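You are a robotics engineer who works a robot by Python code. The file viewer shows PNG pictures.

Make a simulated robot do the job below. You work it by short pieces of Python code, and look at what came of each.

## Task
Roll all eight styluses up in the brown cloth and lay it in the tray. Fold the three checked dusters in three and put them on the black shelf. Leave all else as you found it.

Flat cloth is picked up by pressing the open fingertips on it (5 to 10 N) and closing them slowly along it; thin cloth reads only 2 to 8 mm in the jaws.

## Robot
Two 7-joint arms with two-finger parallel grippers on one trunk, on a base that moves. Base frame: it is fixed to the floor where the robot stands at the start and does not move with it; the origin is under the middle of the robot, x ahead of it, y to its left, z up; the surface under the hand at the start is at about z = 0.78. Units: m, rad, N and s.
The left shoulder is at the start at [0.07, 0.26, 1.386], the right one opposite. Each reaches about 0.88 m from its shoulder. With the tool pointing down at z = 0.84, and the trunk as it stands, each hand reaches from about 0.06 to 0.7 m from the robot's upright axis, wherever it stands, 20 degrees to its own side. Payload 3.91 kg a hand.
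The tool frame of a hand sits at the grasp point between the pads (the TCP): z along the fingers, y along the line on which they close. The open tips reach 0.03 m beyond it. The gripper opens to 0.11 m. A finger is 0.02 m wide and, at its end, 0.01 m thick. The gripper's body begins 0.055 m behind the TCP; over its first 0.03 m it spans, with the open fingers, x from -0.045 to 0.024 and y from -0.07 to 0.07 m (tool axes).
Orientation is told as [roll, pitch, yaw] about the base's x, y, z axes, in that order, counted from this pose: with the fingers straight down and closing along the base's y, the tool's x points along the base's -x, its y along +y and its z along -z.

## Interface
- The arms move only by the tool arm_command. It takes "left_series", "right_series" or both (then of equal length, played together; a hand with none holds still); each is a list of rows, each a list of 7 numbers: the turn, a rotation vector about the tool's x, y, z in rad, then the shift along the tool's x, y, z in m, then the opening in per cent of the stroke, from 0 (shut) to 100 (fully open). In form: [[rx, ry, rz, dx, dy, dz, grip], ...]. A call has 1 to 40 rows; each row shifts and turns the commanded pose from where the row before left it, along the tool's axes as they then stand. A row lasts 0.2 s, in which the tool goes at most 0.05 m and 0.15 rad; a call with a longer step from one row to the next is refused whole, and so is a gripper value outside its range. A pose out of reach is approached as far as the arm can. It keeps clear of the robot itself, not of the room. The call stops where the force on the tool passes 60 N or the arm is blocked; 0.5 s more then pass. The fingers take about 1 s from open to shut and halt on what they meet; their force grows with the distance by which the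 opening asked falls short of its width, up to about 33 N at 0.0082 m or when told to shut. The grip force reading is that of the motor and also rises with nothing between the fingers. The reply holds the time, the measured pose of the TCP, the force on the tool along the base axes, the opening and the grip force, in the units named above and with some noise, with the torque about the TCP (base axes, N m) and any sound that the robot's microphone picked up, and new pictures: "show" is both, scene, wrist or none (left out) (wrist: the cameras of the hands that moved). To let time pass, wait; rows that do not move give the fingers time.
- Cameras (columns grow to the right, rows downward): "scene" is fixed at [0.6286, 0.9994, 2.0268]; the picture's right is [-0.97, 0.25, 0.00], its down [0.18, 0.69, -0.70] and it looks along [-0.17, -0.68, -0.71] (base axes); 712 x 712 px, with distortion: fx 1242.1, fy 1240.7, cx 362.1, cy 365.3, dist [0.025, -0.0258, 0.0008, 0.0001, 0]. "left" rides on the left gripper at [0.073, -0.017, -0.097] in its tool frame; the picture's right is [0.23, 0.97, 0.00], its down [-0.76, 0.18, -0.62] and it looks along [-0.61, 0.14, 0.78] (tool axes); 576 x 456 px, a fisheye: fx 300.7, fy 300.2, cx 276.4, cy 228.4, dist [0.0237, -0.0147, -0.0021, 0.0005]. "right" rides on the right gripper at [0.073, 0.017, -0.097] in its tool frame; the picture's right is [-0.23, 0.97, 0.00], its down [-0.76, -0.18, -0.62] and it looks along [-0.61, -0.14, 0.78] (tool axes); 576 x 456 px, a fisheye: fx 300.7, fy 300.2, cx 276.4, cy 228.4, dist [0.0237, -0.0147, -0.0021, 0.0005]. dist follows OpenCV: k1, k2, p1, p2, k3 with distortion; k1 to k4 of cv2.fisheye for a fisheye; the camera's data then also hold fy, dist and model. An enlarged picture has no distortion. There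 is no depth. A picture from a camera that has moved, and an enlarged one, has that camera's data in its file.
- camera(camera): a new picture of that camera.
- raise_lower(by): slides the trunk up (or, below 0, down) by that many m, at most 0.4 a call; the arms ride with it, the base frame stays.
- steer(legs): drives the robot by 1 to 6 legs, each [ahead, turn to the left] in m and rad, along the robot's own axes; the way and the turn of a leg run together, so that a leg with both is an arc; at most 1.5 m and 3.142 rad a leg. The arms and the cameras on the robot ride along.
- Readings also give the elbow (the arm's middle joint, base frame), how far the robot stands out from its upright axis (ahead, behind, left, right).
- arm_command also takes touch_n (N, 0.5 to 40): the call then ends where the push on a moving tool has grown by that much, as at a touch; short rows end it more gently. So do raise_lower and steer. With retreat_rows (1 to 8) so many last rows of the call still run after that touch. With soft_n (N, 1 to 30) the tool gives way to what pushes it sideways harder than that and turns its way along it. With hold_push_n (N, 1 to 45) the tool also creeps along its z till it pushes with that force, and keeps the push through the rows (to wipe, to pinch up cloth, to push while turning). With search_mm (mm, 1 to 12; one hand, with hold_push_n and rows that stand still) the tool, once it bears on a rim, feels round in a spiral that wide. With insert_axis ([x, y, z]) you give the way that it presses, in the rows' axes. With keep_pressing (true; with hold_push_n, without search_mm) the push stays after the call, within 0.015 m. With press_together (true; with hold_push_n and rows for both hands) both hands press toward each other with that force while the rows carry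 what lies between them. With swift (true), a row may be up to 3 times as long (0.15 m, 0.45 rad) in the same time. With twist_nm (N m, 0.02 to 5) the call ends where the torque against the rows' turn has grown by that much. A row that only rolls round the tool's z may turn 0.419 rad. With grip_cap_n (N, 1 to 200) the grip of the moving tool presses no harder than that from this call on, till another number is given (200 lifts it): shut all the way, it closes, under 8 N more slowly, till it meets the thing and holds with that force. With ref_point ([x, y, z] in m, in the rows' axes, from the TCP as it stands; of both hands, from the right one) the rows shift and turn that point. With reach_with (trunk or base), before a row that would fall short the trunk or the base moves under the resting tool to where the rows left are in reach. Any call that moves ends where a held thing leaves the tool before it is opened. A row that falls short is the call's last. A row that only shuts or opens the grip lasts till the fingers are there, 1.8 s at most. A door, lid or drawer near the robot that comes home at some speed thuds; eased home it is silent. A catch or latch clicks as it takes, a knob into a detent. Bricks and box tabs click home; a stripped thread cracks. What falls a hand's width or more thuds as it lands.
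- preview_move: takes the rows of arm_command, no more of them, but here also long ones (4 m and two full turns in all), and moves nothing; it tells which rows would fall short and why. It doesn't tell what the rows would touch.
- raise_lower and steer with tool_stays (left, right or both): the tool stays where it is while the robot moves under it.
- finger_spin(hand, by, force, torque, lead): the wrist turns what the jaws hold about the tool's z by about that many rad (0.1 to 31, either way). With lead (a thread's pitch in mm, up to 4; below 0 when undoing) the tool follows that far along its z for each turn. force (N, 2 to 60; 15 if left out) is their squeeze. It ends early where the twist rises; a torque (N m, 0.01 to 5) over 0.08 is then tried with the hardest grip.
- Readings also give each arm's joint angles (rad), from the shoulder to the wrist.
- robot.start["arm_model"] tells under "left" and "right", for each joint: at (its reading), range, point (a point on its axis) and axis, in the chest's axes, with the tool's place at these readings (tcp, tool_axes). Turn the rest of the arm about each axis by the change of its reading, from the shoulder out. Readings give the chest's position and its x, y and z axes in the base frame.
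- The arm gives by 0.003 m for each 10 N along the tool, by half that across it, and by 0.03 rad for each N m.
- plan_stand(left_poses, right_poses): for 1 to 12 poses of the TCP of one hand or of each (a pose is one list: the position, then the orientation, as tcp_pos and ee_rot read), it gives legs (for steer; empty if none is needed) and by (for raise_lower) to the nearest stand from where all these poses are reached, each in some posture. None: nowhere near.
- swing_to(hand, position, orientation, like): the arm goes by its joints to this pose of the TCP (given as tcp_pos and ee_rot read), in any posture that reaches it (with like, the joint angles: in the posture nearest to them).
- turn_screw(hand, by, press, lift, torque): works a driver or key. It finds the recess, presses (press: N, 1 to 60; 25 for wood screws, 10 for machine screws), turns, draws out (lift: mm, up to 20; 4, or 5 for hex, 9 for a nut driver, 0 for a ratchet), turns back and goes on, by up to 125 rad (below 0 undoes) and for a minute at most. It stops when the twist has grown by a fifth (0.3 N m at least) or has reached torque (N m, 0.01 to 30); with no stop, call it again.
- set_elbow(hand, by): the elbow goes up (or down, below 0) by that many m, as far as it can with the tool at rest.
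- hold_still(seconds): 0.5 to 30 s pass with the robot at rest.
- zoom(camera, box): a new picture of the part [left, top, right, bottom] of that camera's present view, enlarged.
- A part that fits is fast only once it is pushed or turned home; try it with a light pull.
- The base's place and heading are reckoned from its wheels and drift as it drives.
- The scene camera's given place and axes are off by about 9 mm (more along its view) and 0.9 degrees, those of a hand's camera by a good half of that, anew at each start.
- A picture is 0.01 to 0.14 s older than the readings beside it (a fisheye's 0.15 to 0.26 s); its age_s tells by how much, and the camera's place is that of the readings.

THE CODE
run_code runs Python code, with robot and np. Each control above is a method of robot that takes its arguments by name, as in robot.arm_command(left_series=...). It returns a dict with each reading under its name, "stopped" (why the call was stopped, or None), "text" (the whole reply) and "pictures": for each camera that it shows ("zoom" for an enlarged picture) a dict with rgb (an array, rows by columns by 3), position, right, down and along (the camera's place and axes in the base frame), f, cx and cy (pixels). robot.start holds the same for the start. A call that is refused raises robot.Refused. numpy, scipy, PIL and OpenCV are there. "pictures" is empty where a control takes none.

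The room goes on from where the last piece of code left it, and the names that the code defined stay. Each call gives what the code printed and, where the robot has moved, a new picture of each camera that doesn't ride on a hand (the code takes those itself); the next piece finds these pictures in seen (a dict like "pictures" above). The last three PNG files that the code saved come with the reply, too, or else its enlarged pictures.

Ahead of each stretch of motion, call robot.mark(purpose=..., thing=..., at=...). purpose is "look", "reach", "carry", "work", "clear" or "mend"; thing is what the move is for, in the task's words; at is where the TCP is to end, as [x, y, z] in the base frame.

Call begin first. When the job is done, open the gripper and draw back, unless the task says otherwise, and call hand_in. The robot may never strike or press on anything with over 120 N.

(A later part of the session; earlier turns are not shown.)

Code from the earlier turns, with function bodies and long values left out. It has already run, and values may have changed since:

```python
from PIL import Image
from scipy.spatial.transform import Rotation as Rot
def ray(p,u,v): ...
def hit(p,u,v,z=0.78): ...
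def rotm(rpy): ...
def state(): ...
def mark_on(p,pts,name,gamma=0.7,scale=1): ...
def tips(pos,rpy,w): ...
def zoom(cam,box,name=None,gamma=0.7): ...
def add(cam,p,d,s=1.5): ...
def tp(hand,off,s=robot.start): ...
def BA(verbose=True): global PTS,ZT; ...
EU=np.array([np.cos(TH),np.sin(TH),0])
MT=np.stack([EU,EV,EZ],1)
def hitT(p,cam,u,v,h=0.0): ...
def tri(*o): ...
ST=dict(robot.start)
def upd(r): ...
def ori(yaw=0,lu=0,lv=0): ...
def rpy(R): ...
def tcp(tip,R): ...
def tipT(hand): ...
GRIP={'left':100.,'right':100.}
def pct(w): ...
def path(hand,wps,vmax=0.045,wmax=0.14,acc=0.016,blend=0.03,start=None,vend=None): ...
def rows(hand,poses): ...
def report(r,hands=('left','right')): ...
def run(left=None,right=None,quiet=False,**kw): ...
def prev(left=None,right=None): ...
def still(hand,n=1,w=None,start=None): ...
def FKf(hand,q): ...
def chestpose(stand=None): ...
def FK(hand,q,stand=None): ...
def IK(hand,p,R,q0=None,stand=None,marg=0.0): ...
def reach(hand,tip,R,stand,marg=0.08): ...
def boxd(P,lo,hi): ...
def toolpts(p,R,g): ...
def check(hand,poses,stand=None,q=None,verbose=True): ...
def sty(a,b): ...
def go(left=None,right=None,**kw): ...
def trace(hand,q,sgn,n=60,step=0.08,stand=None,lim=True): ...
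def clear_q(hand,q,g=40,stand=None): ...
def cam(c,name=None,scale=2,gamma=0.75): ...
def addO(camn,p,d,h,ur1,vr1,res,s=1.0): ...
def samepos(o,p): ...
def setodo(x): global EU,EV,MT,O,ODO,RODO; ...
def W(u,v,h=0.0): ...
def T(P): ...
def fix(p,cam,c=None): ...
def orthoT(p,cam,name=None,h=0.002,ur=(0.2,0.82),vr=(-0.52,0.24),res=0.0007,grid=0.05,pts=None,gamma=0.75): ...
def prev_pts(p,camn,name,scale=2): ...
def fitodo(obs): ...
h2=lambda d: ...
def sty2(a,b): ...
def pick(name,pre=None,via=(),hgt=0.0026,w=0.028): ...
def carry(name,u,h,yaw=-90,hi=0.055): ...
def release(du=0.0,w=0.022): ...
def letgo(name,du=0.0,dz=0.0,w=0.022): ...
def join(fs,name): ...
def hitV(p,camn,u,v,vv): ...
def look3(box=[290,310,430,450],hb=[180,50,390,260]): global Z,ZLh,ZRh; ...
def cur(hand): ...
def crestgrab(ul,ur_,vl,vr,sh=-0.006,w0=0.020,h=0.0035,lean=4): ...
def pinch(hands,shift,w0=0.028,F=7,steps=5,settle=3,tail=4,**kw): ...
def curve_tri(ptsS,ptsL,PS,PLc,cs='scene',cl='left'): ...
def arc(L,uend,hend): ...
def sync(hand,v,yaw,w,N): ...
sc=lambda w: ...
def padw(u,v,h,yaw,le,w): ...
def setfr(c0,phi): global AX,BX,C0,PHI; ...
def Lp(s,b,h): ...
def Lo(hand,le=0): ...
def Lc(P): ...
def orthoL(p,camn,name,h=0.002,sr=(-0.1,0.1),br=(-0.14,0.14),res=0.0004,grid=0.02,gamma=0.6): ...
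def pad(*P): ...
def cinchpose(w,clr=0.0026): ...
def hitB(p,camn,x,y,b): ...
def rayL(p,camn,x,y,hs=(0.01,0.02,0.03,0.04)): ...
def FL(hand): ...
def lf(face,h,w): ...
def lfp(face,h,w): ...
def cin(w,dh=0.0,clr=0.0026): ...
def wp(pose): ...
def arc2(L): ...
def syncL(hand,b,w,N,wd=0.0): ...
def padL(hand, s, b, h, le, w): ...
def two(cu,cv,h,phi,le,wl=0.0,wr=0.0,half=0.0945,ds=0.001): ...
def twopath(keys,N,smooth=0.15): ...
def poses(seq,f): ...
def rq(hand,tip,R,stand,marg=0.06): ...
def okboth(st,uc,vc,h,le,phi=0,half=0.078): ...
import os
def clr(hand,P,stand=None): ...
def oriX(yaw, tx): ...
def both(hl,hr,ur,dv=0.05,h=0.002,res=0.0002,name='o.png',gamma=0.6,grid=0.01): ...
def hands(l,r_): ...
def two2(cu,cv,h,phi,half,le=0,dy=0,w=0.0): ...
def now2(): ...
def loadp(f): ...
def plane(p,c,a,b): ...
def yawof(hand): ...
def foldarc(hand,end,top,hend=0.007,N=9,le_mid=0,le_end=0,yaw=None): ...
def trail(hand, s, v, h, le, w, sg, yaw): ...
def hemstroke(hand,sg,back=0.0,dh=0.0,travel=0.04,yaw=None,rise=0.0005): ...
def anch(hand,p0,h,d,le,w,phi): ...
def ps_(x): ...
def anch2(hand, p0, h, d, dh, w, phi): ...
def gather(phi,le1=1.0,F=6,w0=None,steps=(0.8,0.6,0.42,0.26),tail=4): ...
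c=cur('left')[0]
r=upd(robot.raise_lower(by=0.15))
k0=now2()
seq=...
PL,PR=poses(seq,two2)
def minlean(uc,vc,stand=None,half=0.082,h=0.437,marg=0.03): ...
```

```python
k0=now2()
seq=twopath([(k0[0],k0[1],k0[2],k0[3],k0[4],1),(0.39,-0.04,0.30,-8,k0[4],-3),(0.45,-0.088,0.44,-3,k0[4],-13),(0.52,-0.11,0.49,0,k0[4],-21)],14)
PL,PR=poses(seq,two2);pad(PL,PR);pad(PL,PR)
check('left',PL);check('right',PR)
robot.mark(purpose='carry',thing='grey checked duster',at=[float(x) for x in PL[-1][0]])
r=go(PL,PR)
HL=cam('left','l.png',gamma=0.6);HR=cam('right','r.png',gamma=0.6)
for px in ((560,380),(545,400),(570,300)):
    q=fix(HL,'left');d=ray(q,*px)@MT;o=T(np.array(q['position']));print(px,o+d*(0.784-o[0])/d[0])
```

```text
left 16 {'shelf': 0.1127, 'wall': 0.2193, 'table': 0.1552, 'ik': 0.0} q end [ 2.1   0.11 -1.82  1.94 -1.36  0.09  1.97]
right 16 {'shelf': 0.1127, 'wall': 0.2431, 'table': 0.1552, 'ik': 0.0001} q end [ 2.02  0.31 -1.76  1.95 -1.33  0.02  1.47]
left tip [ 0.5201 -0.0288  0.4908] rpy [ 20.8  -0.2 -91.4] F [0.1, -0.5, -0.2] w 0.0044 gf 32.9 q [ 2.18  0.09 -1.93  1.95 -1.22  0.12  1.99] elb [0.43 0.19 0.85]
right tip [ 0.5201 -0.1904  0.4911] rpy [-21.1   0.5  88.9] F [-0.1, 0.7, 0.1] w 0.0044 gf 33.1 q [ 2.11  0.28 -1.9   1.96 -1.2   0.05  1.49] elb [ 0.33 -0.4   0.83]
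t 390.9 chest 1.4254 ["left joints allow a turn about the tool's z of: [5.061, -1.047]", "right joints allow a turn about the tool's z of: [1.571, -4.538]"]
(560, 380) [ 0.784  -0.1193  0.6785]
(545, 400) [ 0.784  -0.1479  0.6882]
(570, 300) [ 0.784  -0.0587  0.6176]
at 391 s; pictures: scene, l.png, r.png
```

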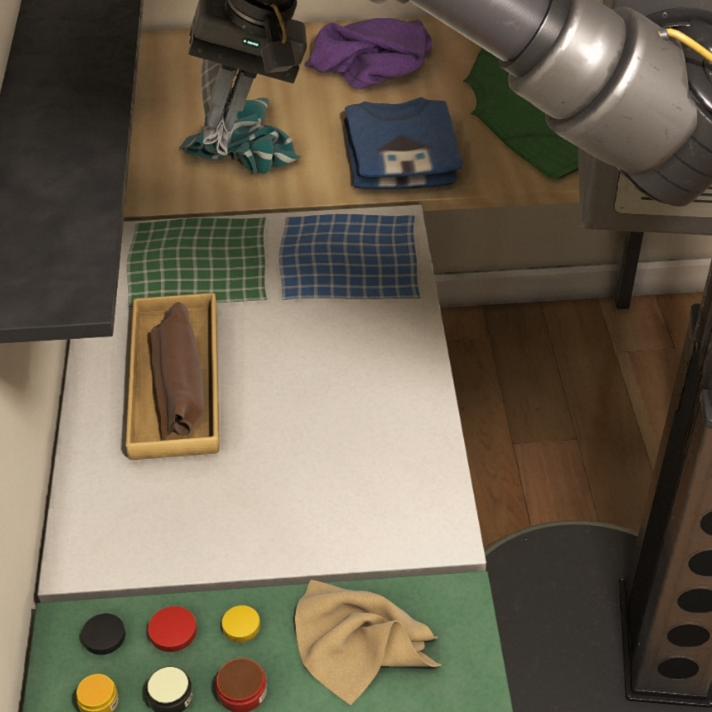

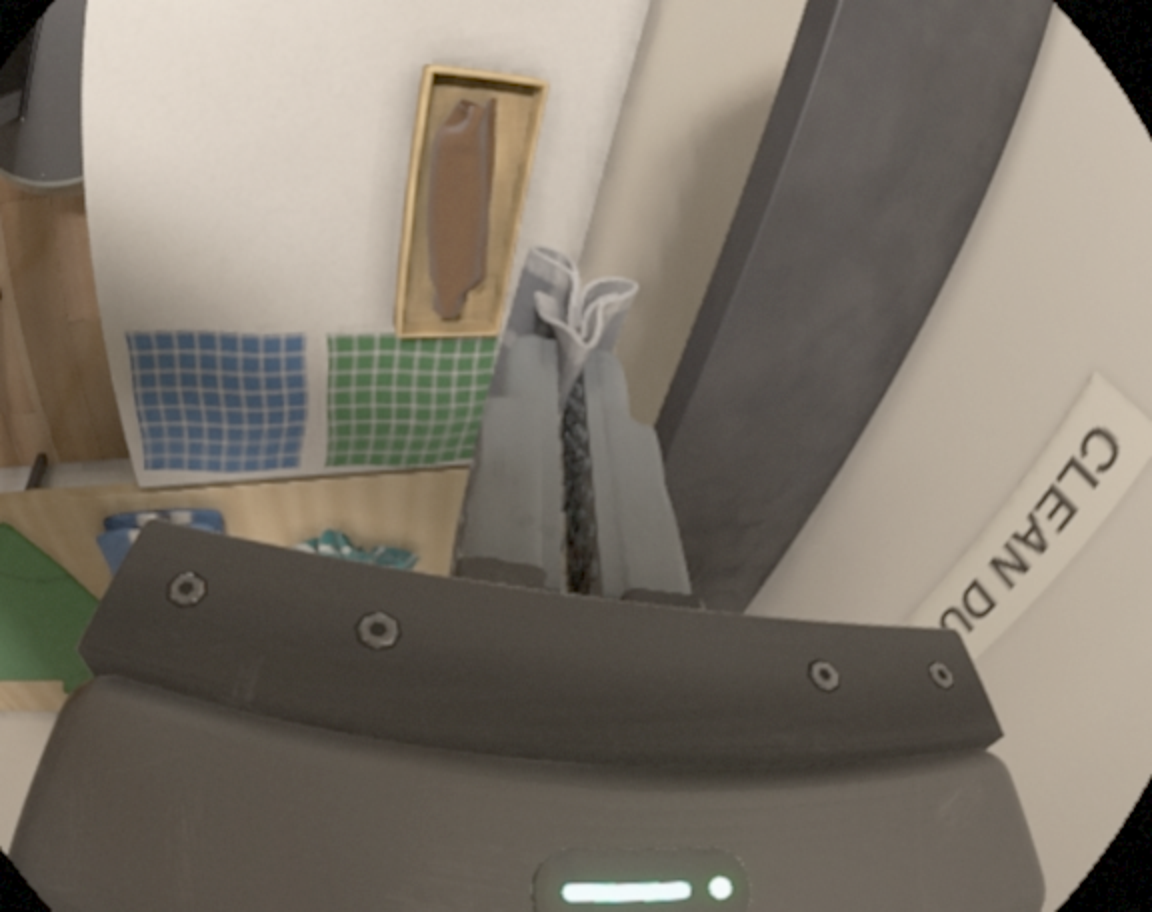

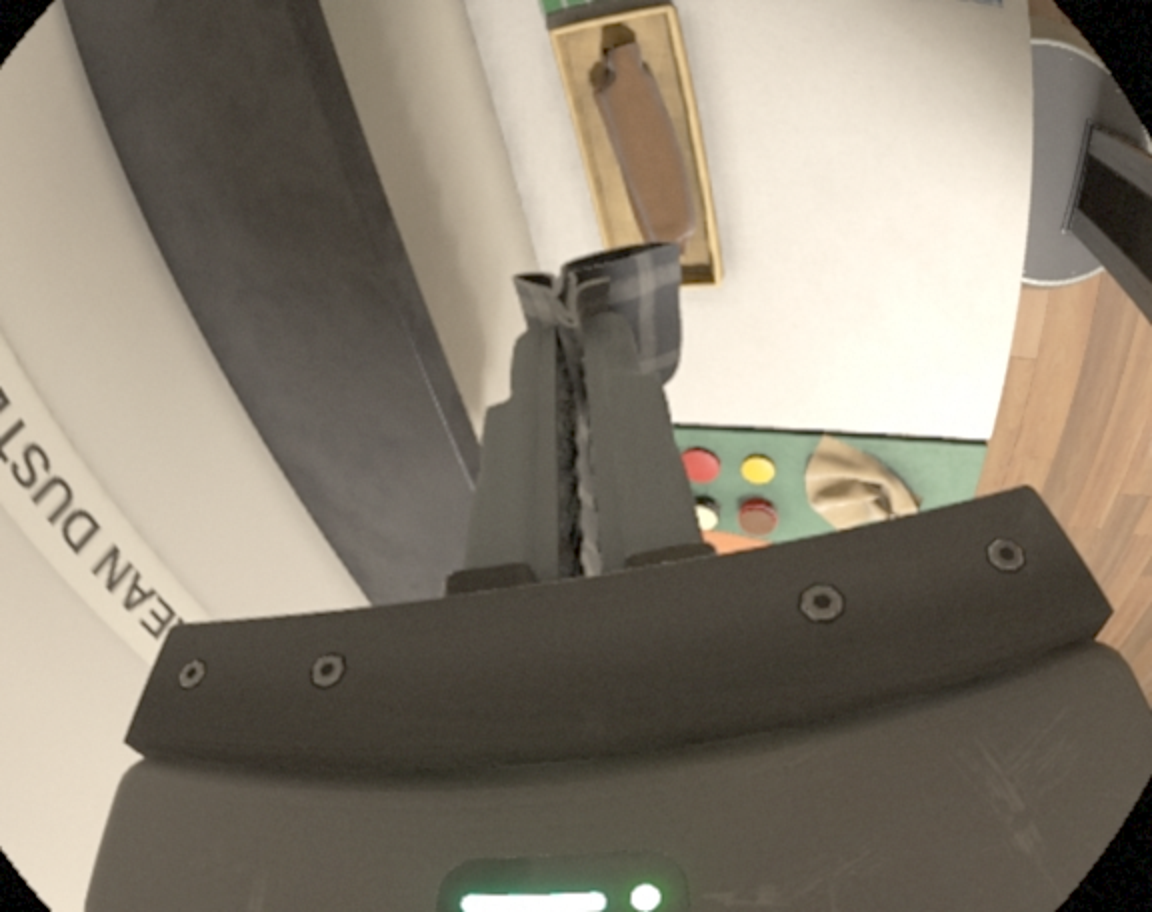

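```python
zoom('right',[225,85,365,225],'zr.png',gamma=0.5)
ZS=zoom('left',[300,0,560,260],'zl.png',gamma=0.6)
SS=zoom('scene',[60,240,180,360],'z.png',gamma=0.6)
# shelf top front edge: planes through two cameras
def plane2(p,c,a,b):
    q=fix(p,c);n=np.cross(ray(q,*a),ray(q,*b));n/=np.linalg.norm(n);return n@MT,T(np.array(q['position']))
for px in ((835,10),(775,180),(720,320)):
    print('L top edge at h=.435',hitT(HL,'left',px[0]/2,px[1]/2,0.435))
for px in ((1048,10),(960,255),(750,605)):
    q=fix(HL,'left');d=ray(q,px[0]/2,px[1]/2)@MT;o=T(np.array(q['position']));print('L wall line',o+d*(0.784-o[0])/d[0])
for px in ((68,10),(140,210),(368,600)):
    q=fix(HR,'right');d=ray(q,px[0]/2,px[1]/2)@MT;o=T(np.array(q['position']));print('R wall line',o+d*(0.784-o[0])/d[0])
for px in ((112,323),(125,165),(138,5),(0,329)):
    print('scene',hitT(seen['scene'],'scene',px[0],px[1],0.435))
```

```text
L top edge at h=.435 [0.617  0.0897 0.435 ]
L top edge at h=.435 [0.6162 0.0211 0.435 ]
L top edge at h=.435 [ 0.6155 -0.0388  0.435 ]
L wall line [0.784  0.1749 0.4206]
L wall line [0.784  0.0148 0.4234]
L wall line [ 0.784  -0.2918  0.422 ]
R wall line [ 0.784  -0.3895  0.4182]
R wall line [ 0.784  -0.2585  0.4197]
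R wall line [0.784  0.0716 0.4181]
scene [0.626  0.2132 0.435 ]
scene [ 0.628  -0.0421  0.435 ]
scene [ 0.6306 -0.3921  0.435 ]
scene [0.7321 0.2121 0.435 ]
at 391 s; pictures: zr.png, zl.png, z.png
```

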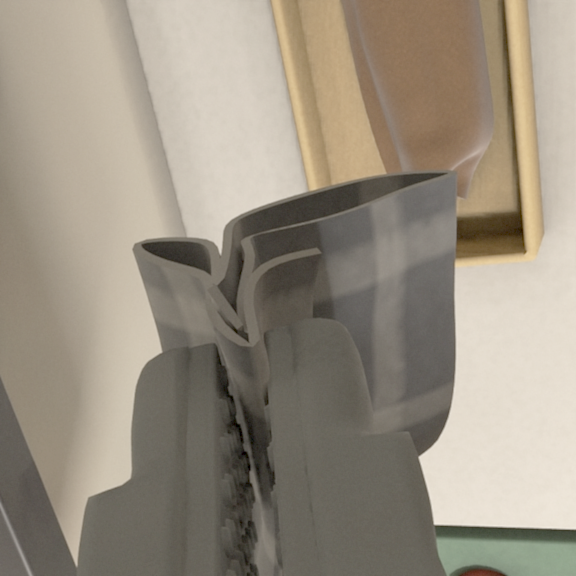

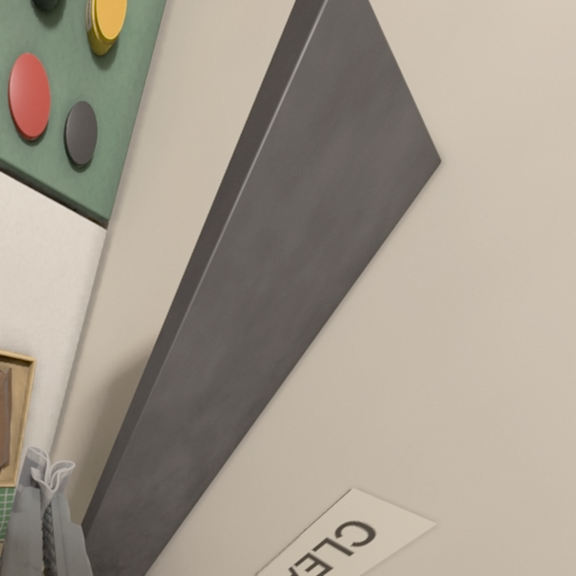

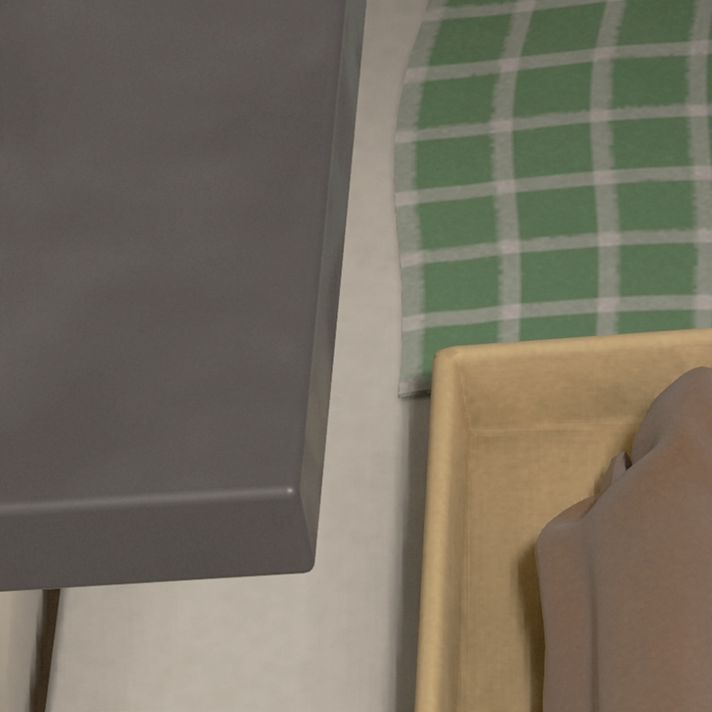

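```python
def rayT(p,c,px):
    q=fix(p,c);return T(np.array(q['position'])),ray(q,*px)@MT
def pl_(p,c,a,b):
    o,d1=rayT(p,c,a);_,d2=rayT(p,c,b);n=np.cross(d1,d2);return n/np.linalg.norm(n),o
n,o=pl_(ZS,'left',(327,2),(150,391))
for px in ((291,490),(346,20)):
    o2,d=rayT(SS,'scene',px);print('front top edge',o2+d*((o-o2)@n)/(d@n))
n2,o2=pl_(SS,'scene',(291,490),(2,508))
o1,d=rayT(ZS,'left',(441,160));print('wall corner',o1+d*((o2-o1)@n2)/(d@n2))
for hh in (0.415,0.42,0.425): print(hh,hitT(SS,'scene',291,490,hh),hitT(ZS,'left',441,160,hh),hitT(ZS,'left',240,195,hh))
o3,d=rayT(SS,'scene',(312,567));print('bottom corner',o3+d*(0.199-o3[1])/d[1])
print('label',[ (lambda o,d:o+d*(0.784-o[0])/d[0])(*rayT(ZS,'left',p)) for p in ((353,489),(436,524))])
```

```text
front top edge [0.6317 0.1989 0.4225]
front top edge [0.6302 0.0768 0.4216]
wall corner [0.7895 0.1953 0.4189]
0.415 [0.6334 0.1907 0.415 ] [0.7964 0.1984 0.415 ] [0.6381 0.134  0.415 ]
0.42 [0.6323 0.1961 0.42  ] [0.7874 0.1943 0.42  ] [0.6333 0.1317 0.42  ]
0.425 [0.6311 0.2015 0.425 ] [0.7784 0.1902 0.425 ] [0.6285 0.1293 0.425 ]
bottom corner [0.6309 0.199  0.4051]
label [array([0.784 , 0.0063, 0.5261]), array([0.784 , 0.0064, 0.5742])]
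at 391 s; pictures: none, as the robot has not moved
```

```python
SHELF={'u':0.629,'v':0.205,'h0':0.402,'h1':0.421}
def two3(cu,cv,h,phi,half,leL,leR,w=0.0):
    return two2(cu,cv,h,phi,half,leL,0,w)[0],two2(cu,cv,h,phi,half,leR,0,w)[1]
k0=now2();hf=k0[4]
print([minlean(u,-0.12,h=0.423,half=hf) for u in (0.663,0.672,0.68)])
seq=twopath([(k0[0],k0[1],k0[2],0,hf,-21,-21),(0.60,-0.117,0.478,0,hf,-11,-12),(0.642,-0.12,0.452,0,hf,-3,-4),(0.663,-0.12,0.430,0,hf,0,-2)],11,smooth=0.1)
PL,PR=poses(seq,two3);pad(PL,PR)
def unpinch(u0,vc,h,hf,leL,leR,ws=(0.0,0.0,0.0,0.012,0.018,0.024,0.031,0.038,0.038),w0=0.0044,phi=0):
    S=[]
    for i,w in enumerate(ws):
        f=max(0,w-w0)/(ws[-1]-w0)
        S.append((u0+max(0,w-w0)/2,vc,h,phi,hf,leL[0]+(leL[1]-leL[0])*f,leR[0]+(leR[1]-leR[0])*f,w))
    return poses(S,two3)
UL,UR=unpinch(0.663,-0.12,0.423,hf,(0,0),(-2,-3))
check('left',PL+UL);check('right',PR+UR);prev(PL+UL,PR+UR);
```

```text
[[0, -1], [0, -2], [0, -4]]
left 21 {'shelf': 0.002, 'wall': 0.0463, 'table': 0.423, 'ik': 0.0002} q end [ 1.87 -0.21 -2.45  0.69 -1.12  0.89  1.15]
right 21 {'shelf': 0.0006, 'wall': 0.0537, 'table': 0.4216, 'ik': 0.0002} q end [ 1.82 -0.26 -2.57  0.53 -1.06  0.98  0.78]
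21 rows: every row is in reach
at 391 s; pictures: scene
```

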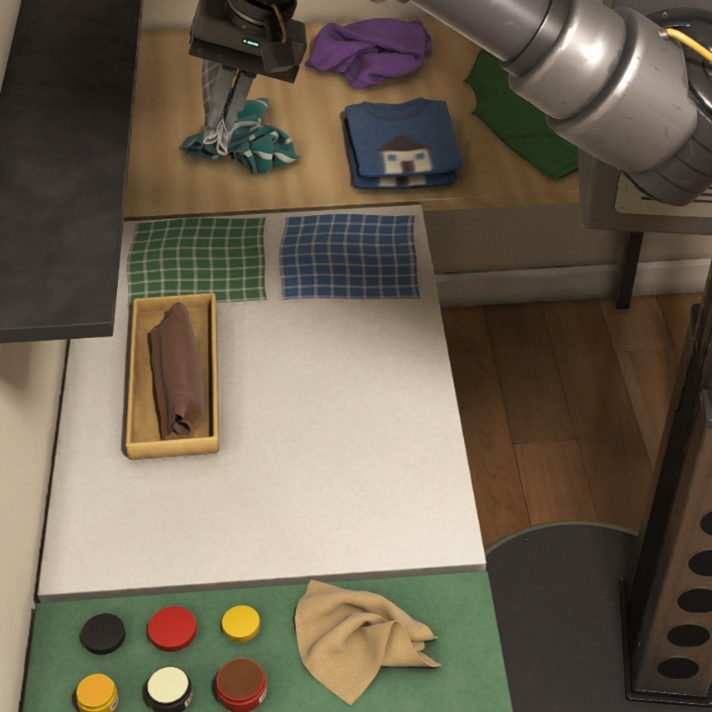

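```python
robot.mark(purpose='carry',thing='grey checked duster',at=[float(x) for x in PL[-1][0]])
r=go(PL,PR)
SS=zoom('scene',[20,100,160,240],'z.png',gamma=0.6)
zoom('left',[200,90,380,270],'zl.png',gamma=0.7);zoom('right',[200,80,380,260],'zr.png',gamma=0.6);
```

```text
left tip [ 0.6634 -0.0384  0.4309] rpy [  0.1   0.2 -91.2] F [-0.2, -0.3, 0.1] w 0.0044 gf 33.5 q [ 1.92 -0.15 -2.34  0.85 -1.15  0.78  1.2 ] elb [0.45 0.11 0.75]
right tip [ 0.6632 -0.2     0.4304] rpy [-2.  -0.4 89. ] F [-0.5, 0.4, 0.5] w 0.0044 gf 32.7 q [ 1.85 -0.21 -2.41  0.61 -1.18  0.87  0.72] elb [ 0.39 -0.23  0.72]
t 394.2 chest 1.4246 ["left joints allow a turn about the tool's z of: [4.363, 0.0]", "right joints allow a turn about the tool's z of: [0.0, -4.014]"]
at 394 s; pictures: scene, z.png, zl.png, zr.png
```

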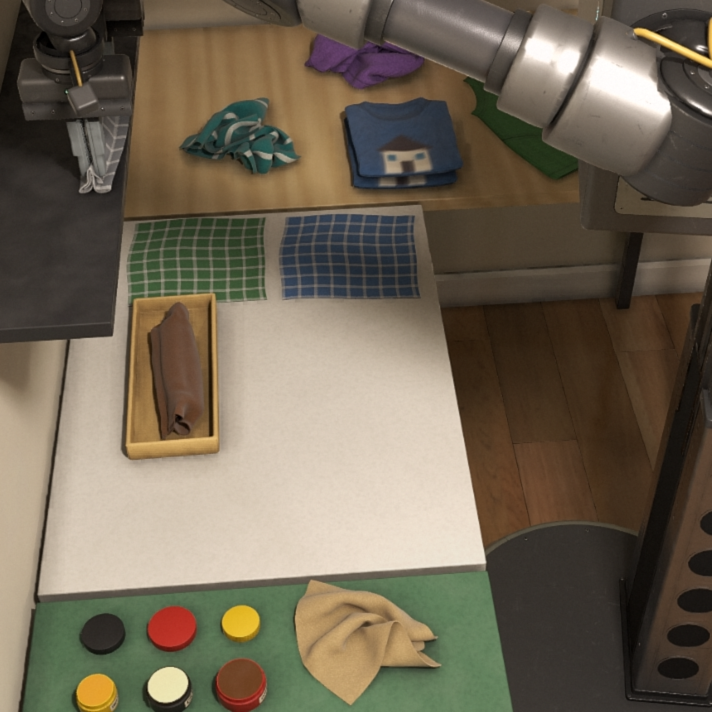

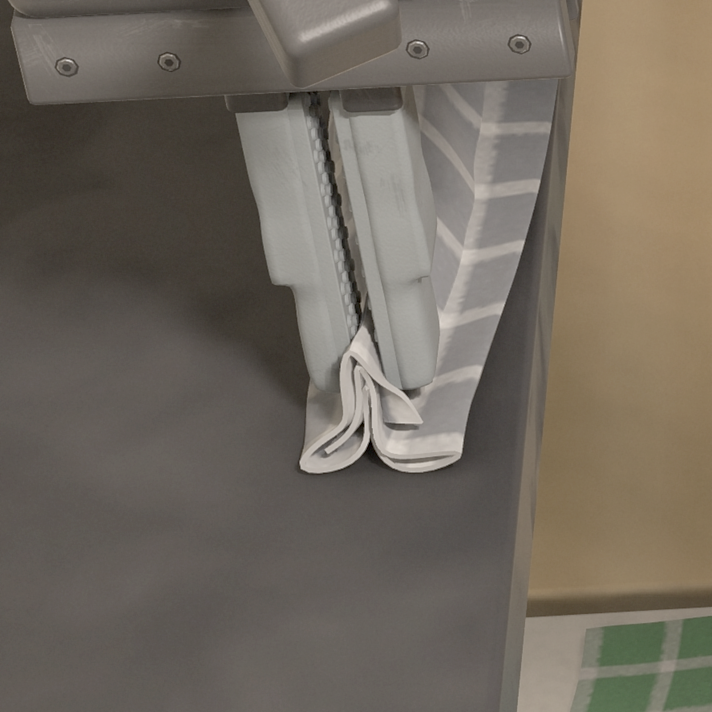

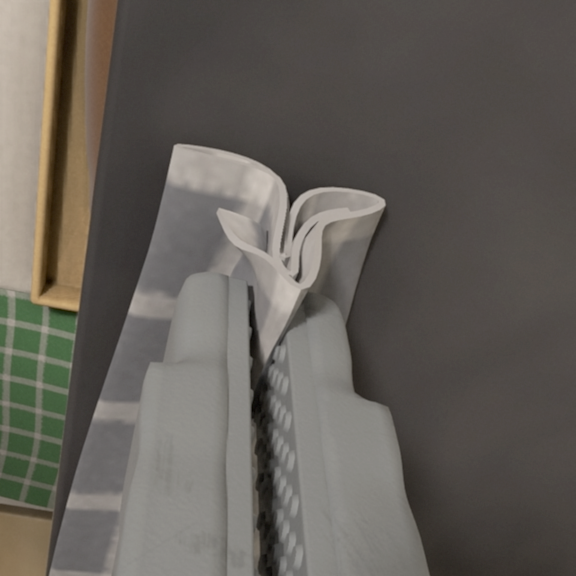

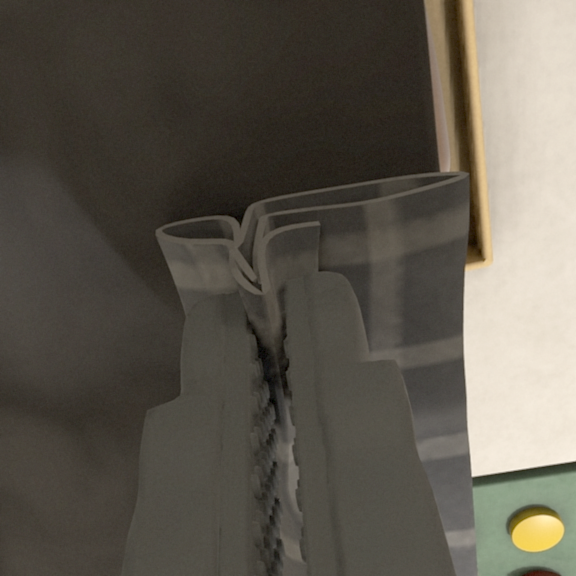

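```python
a,b=poses([(0.6635,-0.1195,0.428,0,hf,0,-2.6),(0.664,-0.1195,0.426,0,hf,0,-3)],two3)
robot.mark(purpose='work',thing='grey checked duster',at=[float(x) for x in a[-1][0]])
r=go(a,b,quiet=True)
def opendrag(hand,ws,w0,frac=0.5,d=None):
    p,R=cur(hand);d=EU if d is None else d
    return [(p+d*max(0,w-w0)*frac,R,pct(w)) for w in ws]
ws=(0,0,0,0.012,0.018,0.024,0.030,0.036,0.036)
r=go(opendrag('left',ws,0.0044),opendrag('right',ws,0.0044),hold_push_n=4)
SS=zoom('scene',[20,100,160,240],'z.png',gamma=0.6)
zoom('left',[180,80,400,300],'zl.png',gamma=0.7);zoom('right',[180,70,400,290],'zr.png',gamma=0.6);
```

```text
left tip [ 0.6802 -0.0368  0.425 ] rpy [  0.   -0.1 -90.9] F [-0.1, -0.3, 0.1] w 0.0364 gf 0.1 q [ 1.88 -0.2  -2.45  0.71 -1.11  0.89  1.16] elb [0.45 0.09 0.73]
right tip [ 0.6785 -0.2031  0.4208] rpy [-2.8  0.3 88.5] F [0.7, -1.6, 7.3] w 0.0354 gf 0.1 q [ 1.81 -0.26 -2.59  0.5  -1.08  1.01  0.77] elb [ 0.4  -0.22  0.7 ]
t 397.8 chest 1.4246 ["left joints allow a turn about the tool's z of: [4.363, -2.094]", "right joints allow a turn about the tool's z of: [2.269, -3.665]", 'the right forearm leant on something, up to 41 N', 'hardest press of base, trunk or arm so far: 40 N']
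at 398 s; hardest press of base, trunk or arm so far: 40 N; pictures: scene, z.png, zl.png, zr.png
```

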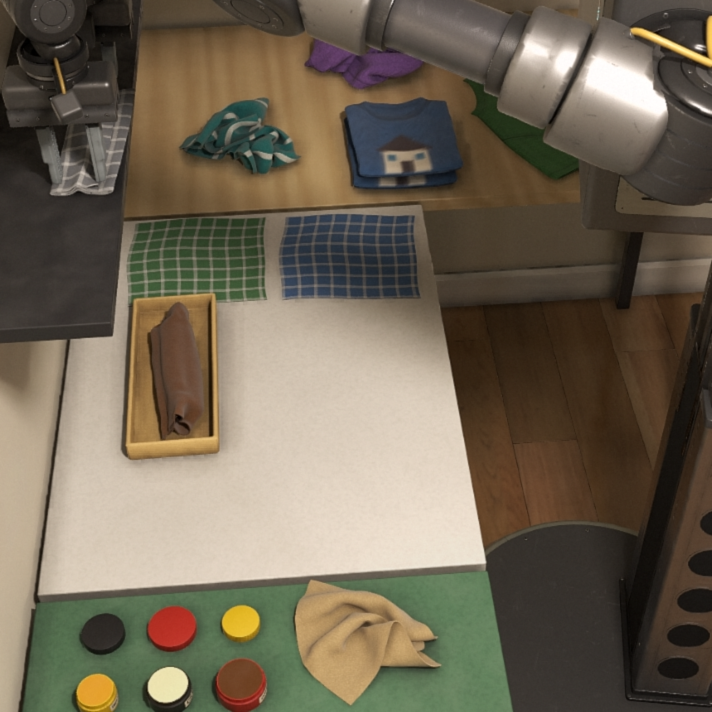

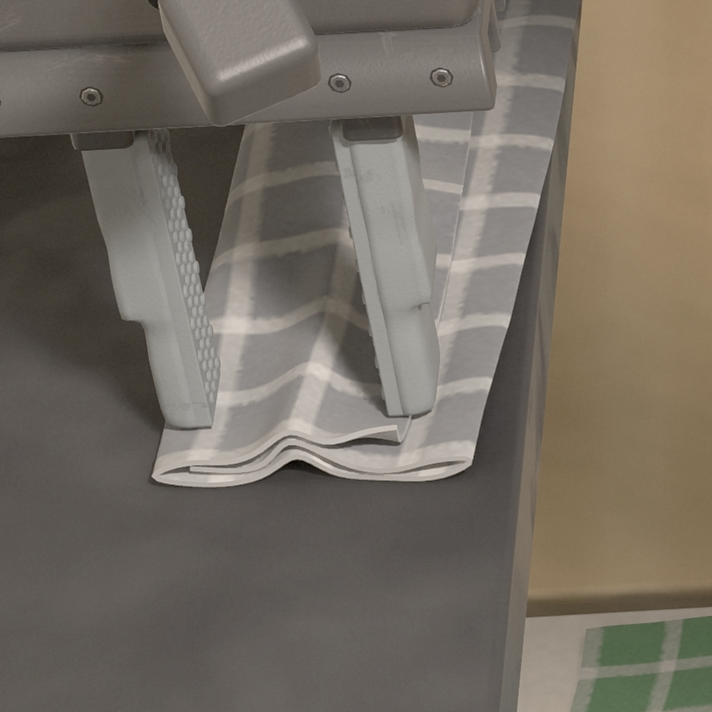

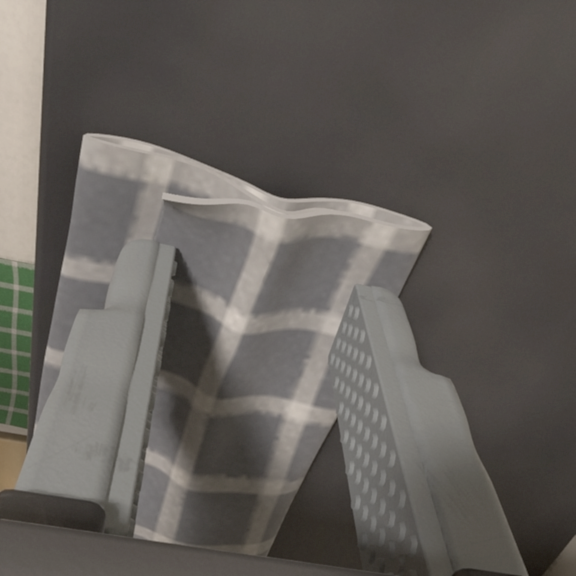

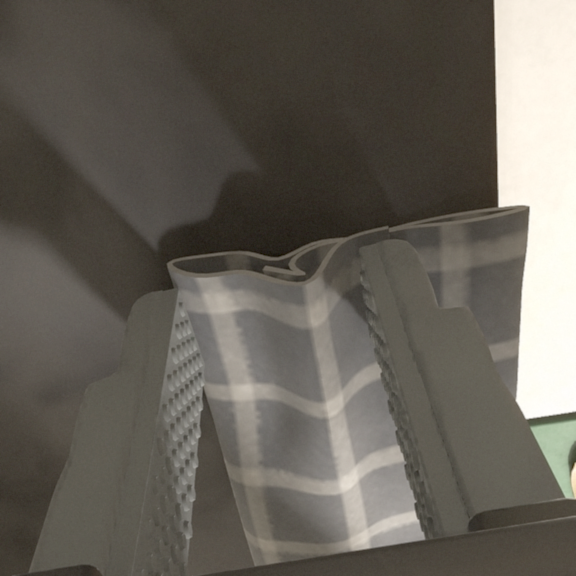

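```python
for h in ('left','right'):
    Pj,Rr,Ax=FK(h,np.array(ST[h+'_joint angles']));print(h,np.round(T(Pj),3).tolist(),np.round(Ax[4:6]@MT,2).tolist())
ZLh=zoom('left',[170,70,410,310],None); ZRh=zoom('right',[180,70,420,310],None)
both(ZLh,ZRh,(0.61,0.73),dv=0.05,res=0.0002,grid=0.01,h=0.424)
tl,tr=tipT('left'),tipT('right')
PL=path('left',[((tl[0]-0.002,tl[1]+0.004,0.432),ori(-90,-2),None,0.004),((tl[0]-0.012,tl[1]+0.03,0.455),ori(-90,-7),None)],vmax=0.03,acc=0.02)
prev(PL)
cam('scene','s.png',scale=1);
```

```text
left [[0.101, 0.172, 0.645], [0.114, 0.243, 0.645], [0.215, 0.203, 0.679], [0.45, 0.091, 0.734], [0.625, -0.06, 0.694], [0.68, -0.036, 0.646], [0.68, -0.036, 0.591], [0.68, -0.036, 0.456]] [[-0.57, -0.26, -0.78], [-0.4, 0.91, -0.0]]
right [[0.037, -0.198, 0.645], [0.025, -0.269, 0.645], [0.135, -0.258, 0.671], [0.396, -0.217, 0.705], [0.62, -0.156, 0.683], [0.668, -0.203, 0.644], [0.671, -0.203, 0.589], [0.677, -0.204, 0.454]] [[0.33, -0.38, 0.86], [0.72, 0.69, 0.03]]
4 rows: every row is in reach
at 398 s; hardest press of base, trunk or arm so far: 40 N; pictures: scene, o.png, s.png
```

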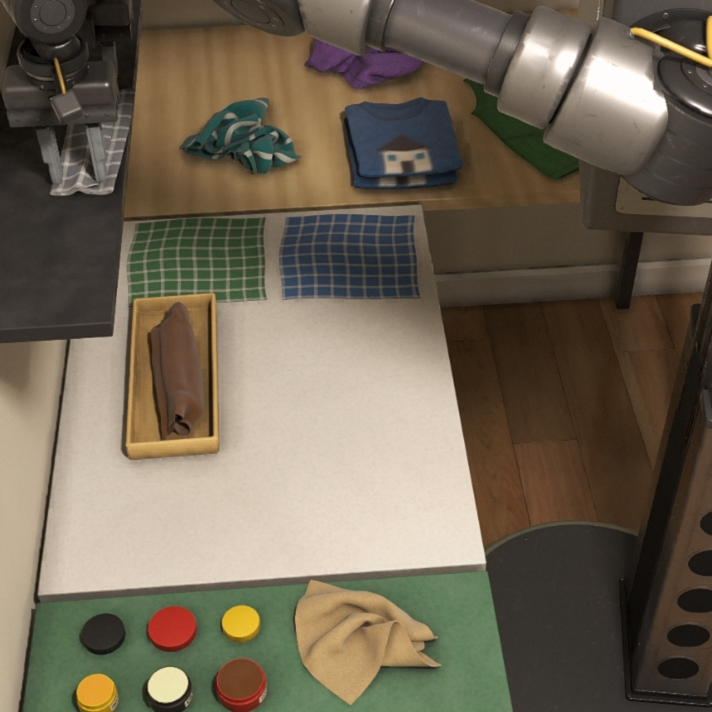

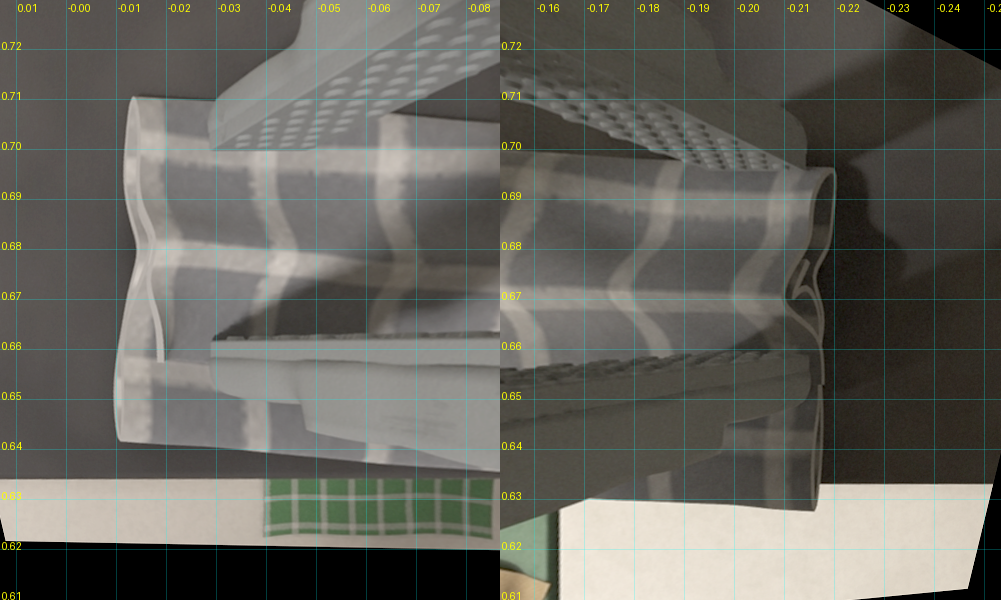

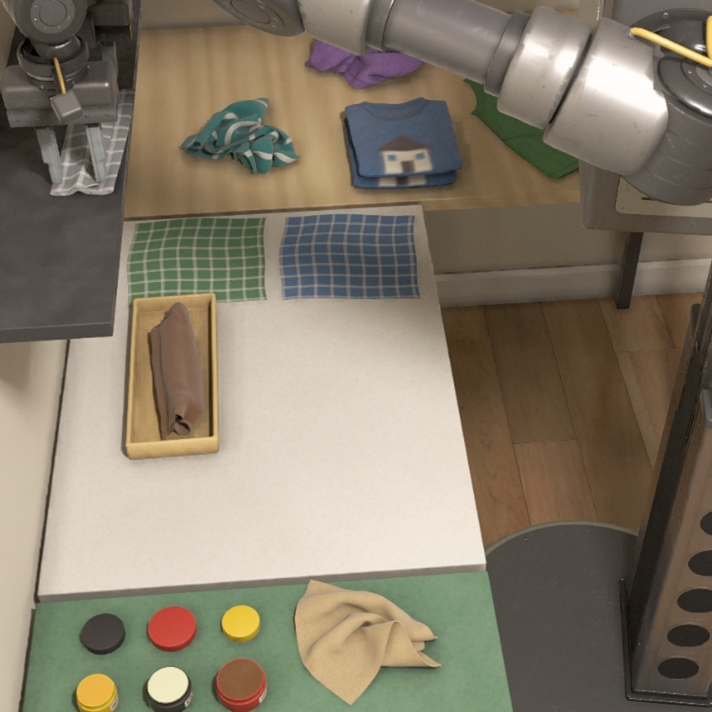

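```python
def gap(PL,PR,stand=None,verbose=True):
    ql=np.array(ST['left_joint angles']);qr=np.array(ST['right_joint angles']);n=max(len(PL),len(PR));out=[]
    for i in range(n):
        if PL: ql,_=IK('left',*PL[min(i,len(PL)-1)][:2],ql,stand)
        if PR: qr,_=IK('right',*PR[min(i,len(PR)-1)][:2],qr,stand)
        A=FK('left',ql,stand)[0];B=FK('right',qr,stand)[0]
        f=lambda P:np.array([P[3]+(P[4]-P[3])*t for t in(0,.3,.6,.8,1)]+[P[5],P[6]])
        out.append(np.linalg.norm(f(A)[:,None]-f(B)[None],axis=2).min())
    if verbose: print('arm gap',np.round(out,3))
    return min(out)
PL=path('left',[((tl[0]-0.002,tl[1]+0.005,0.432),ori(-90,-2),None,0.004),((tl[0]-0.03,tl[1]+0.04,0.465),ori(-90,-9),None)],vmax=0.03,acc=0.02)
gap(PL,[])
robot.mark(purpose='mend',thing='left arm, parted from the right arm',at=[float(x) for x in PL[-1][0]])
r=go(PL);report(r,('right',))
tr=tipT('right');w=ST['right_grip_width']
def nearfinger(u,v,h,le,w,yaw=90):
    a=np.radians(le);R=ori(yaw,le);s=w/2+0.007
    return (tcp((u+s*np.cos(a),v,h-s*np.sin(a)),R),R,pct(w))
u0=tr[0]-(w/2+0.007)
PR=[nearfinger(u0+du,tr[1],0.4207,le,0.036) for du,le in ((0.001,-5),(0.005,-7),(0.011,-9),(0.016,-10),(0.017,-10))]
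PR+=path('right',[((u0+0.041,tr[1],0.44),None,None,0.006),((u0+0.01,tr[1]-0.01,0.47),ori(90,-10),None)],start=PR[-1],vmax=0.03,acc=0.02)
PR+=[PR[-1]]
gap([],PR);check('right',PR);prev(None,PR);
```

```text
arm gap [0.103 0.128 0.149 0.156 0.159]
left tip [0.6495 0.0009 0.4646] rpy [  8.7  -0.1 -91.5] F [0.1, -0.4, 0.1] w 0.0364 gf 0.0 q [ 2.03  0.09 -2.12  1.28 -1.17  0.43  1.36] elb [0.46 0.19 0.8 ]
t 399.8 chest 1.4246 ["left joints allow a turn about the tool's z of: [4.538, -1.745]", 'the left forearm leant on something, up to 16 N', 'hardest press of base, trunk or arm so far: 40 N']
right tip [ 0.6774 -0.1995  0.4204] rpy [-2.8 -0.1 88.5] F [0.5, 0.0, 8.2] w 0.0354 gf 0.1 q [ 1.81 -0.26 -2.57  0.5  -1.09  0.99  0.77] elb [ 0.4  -0.22  0.7 ]
t 399.8 chest 1.4246 ["left joints allow a turn about the tool's z of: [4.538, -1.745]", 'the left forearm leant on something, up to 16 N', 'hardest press of base, trunk or arm so far: 40 N']
arm gap [0.159 0.164 0.168 0.169 0.168 0.168 0.173 0.178 0.18  0.18 ]
right 10 {'shelf': 0.0, 'wall': 0.0503, 'table': 0.4205, 'ik': 0.0002} q end [ 1.93 -0.02 -2.07  0.91 -1.25  0.48  0.79]
10 rows: every row is in reach
at 400 s; hardest press of base, trunk or arm so far: 40 N; pictures: scene
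```

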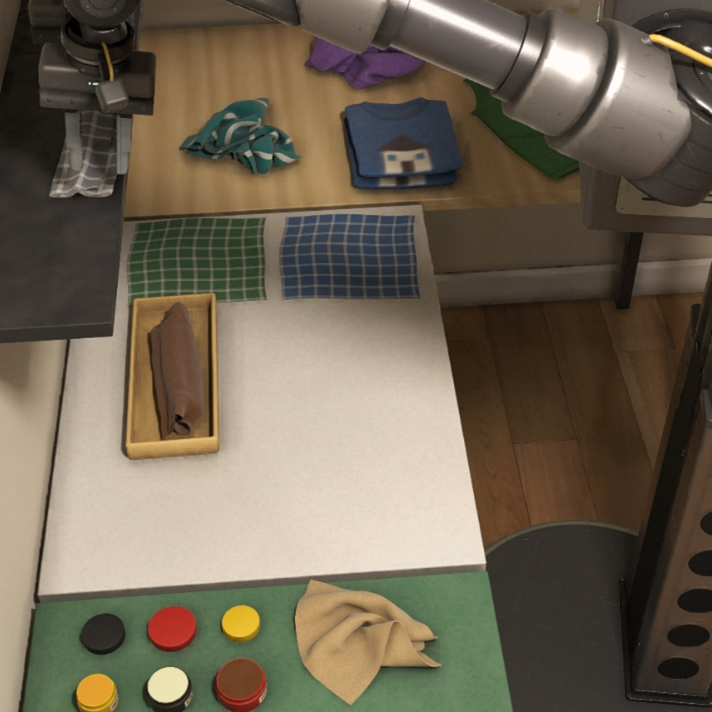

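```python
tr=tipT('right')
PR=path('right',[((tr[0]-0.001,tr[1],0.437),ori(90,-6),0.026,0.005),((0.674,tr[1]+0.002,0.441),ori(90,-9),0.002,0.004),((0.674,tr[1]+0.002,0.427),ori(90,-9),0.002)],vmax=0.008,acc=0.01)
gap([],PR)
robot.mark(purpose='mend',thing='grey checked duster',at=[float(x) for x in PR[-1][0]])
r=go(None,PR)
p,R=cur('right')
D=[(p,R,GRIP['right'])]*3+[(p+EU*d,R,GRIP['right']) for d in (0.003,0.009,0.014,0.016)]
gap([],D)
r=go(None,D,hold_push_n=3)
t=tipT('right')
PR=path('right',[((t[0]-0.002,t[1],0.445),None,None,0.008),((0.645,-0.205,0.475),ori(90,-10),0.028)],vmax=0.03,acc=0.02);PR+=[PR[-1]]
gap([],PR)
robot.mark(purpose='clear',thing='grey checked duster',at=[float(x) for x in PR[-1][0]])
r=go(None,PR)
HL=cam('left');HR=cam('right','r.png',gamma=0.6)
SS=zoom('scene',[20,80,160,220],'z.png',gamma=0.6)
ZRh=zoom('right',[90,80,390,380],'zr.png',gamma=0.6)
```

```text
arm gap [0.156 0.159 0.166 0.17  0.172 0.173]
right tip [ 0.6749 -0.1975  0.4275] rpy [-9.   0.  88.8] F [0.2, 0.7, 1.4] w 0.0034 gf 33.4 q [ 1.86 -0.09 -2.15  0.8  -1.19  0.52  0.78] elb [ 0.39 -0.27  0.73]
t 401.5 chest 1.4246 ["right joints allow a turn about the tool's z of: [2.443, -4.189]", 'hardest press of base, trunk or arm so far: 40 N']
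arm gap [0.173 0.173 0.173 0.172 0.169 0.166 0.164]
right tip [ 0.6908 -0.1976  0.4272] rpy [-9.   0.1 88.8] F [-0.5, 0.4, 1.6] w 0.0034 gf 33.1 q [ 1.83 -0.18 -2.27  0.61 -1.17  0.66  0.72] elb [ 0.4  -0.24  0.72]
t 403.2 chest 1.4246 ["right joints allow a turn about the tool's z of: [2.443, -4.014]", 'hardest press of base, trunk or arm so far: 40 N']
arm gap [0.165 0.167 0.175 0.179 0.181 0.181]
right tip [ 0.6458 -0.2055  0.4748] rpy [-10.    0.2  88.8] F [0.1, 0.2, 0.3] w 0.0286 gf 0.0 q [ 1.96  0.03 -2.02  1.05 -1.26  0.42  0.87] elb [ 0.38 -0.32  0.78]
t 404.9 chest 1.4246 ["right joints allow a turn about the tool's z of: [2.269, -4.189]", 'hardest press of base, trunk or arm so far: 40 N']
at 405 s; hardest press of base, trunk or arm so far: 40 N; pictures: scene, r.png, z.png, zr.png
```

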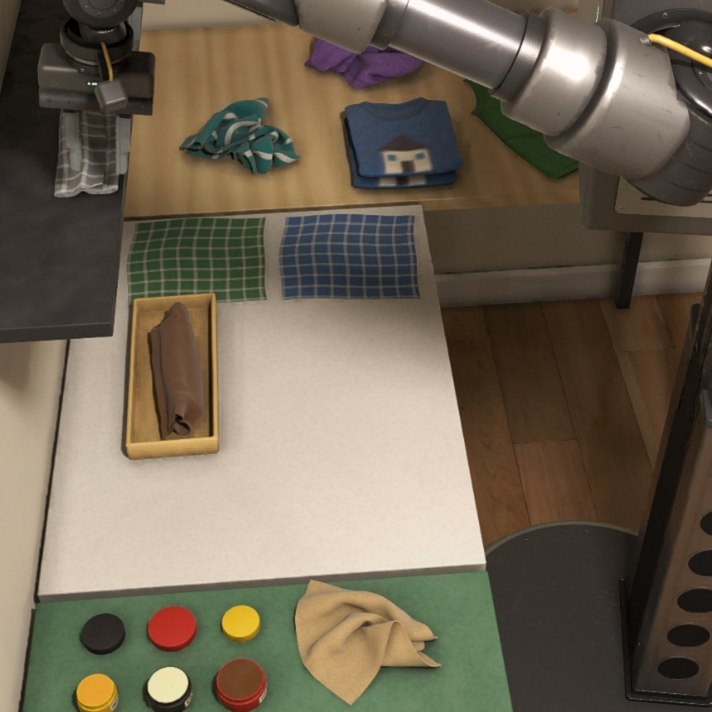

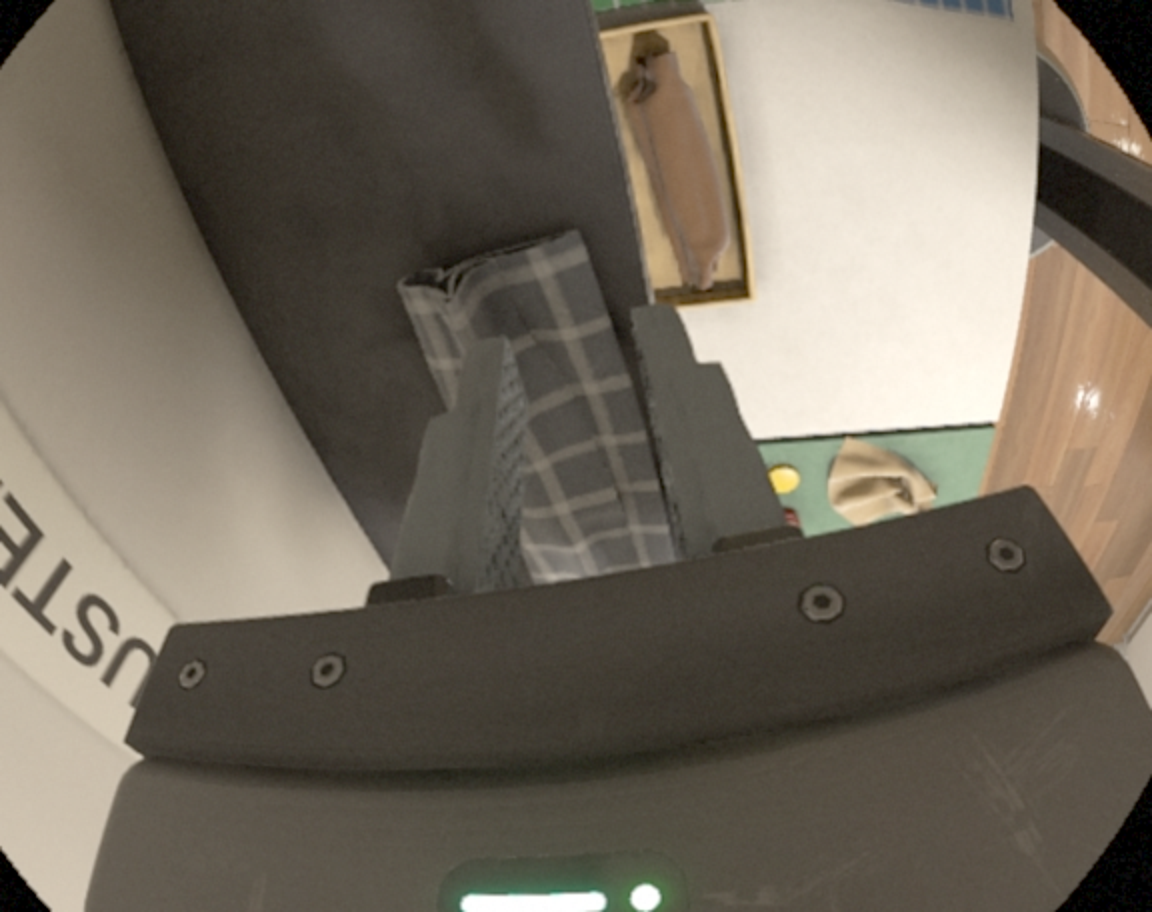

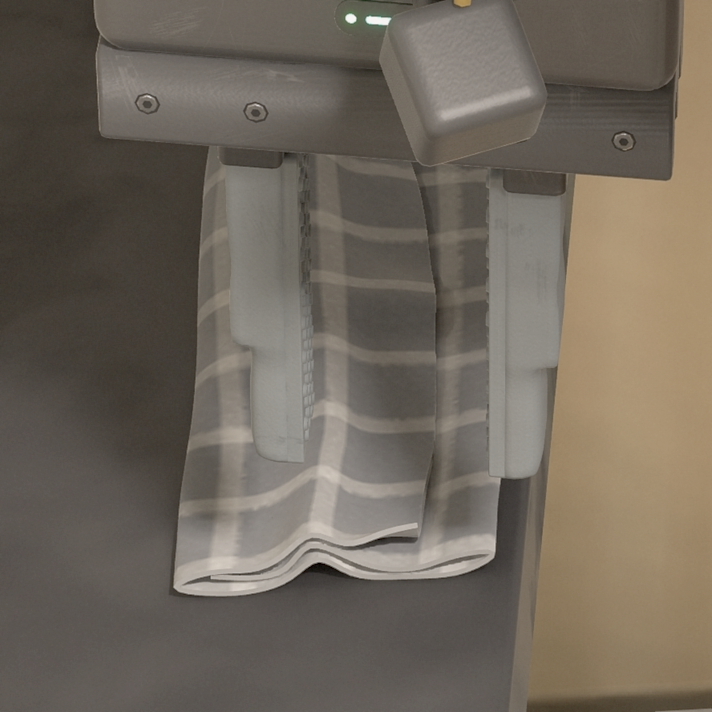

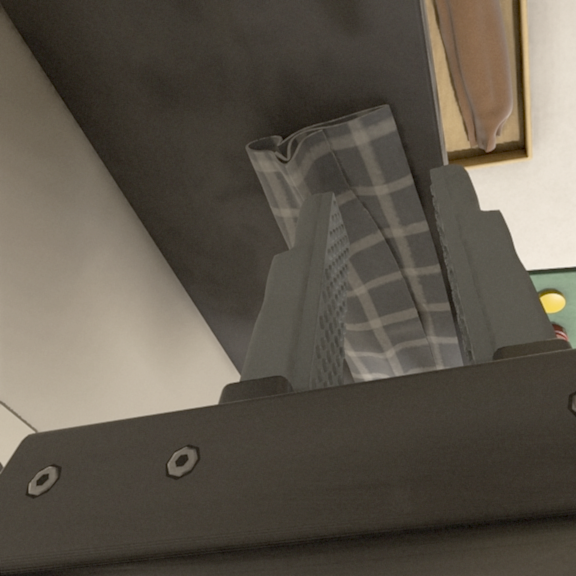

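```python
zoom('right',[185,95,305,185],'zr.png',gamma=0.5)
ZLh=zoom('left',[200,90,440,330],'zl.png')
orthoT(ZRh,'right','a.png',h=0.424,ur=(0.62,0.73),vr=(-0.235,-0.08),res=0.00022,grid=0.01,gamma=0.55)
orthoT(SS,'scene','b.png',h=0.424,ur=(0.62,0.73),vr=(-0.14,0.0),res=0.00022,grid=0.01,gamma=0.55)
Image.fromarray(np.hstack([np.array(Image.open('b.png')),np.array(Image.open('a.png'))])).save('o.png');os.remove('a.png');os.remove('b.png')
```

```text
at 405 s; hardest press of base, trunk or arm so far: 40 N; pictures: zr.png, zl.png, o.png
```

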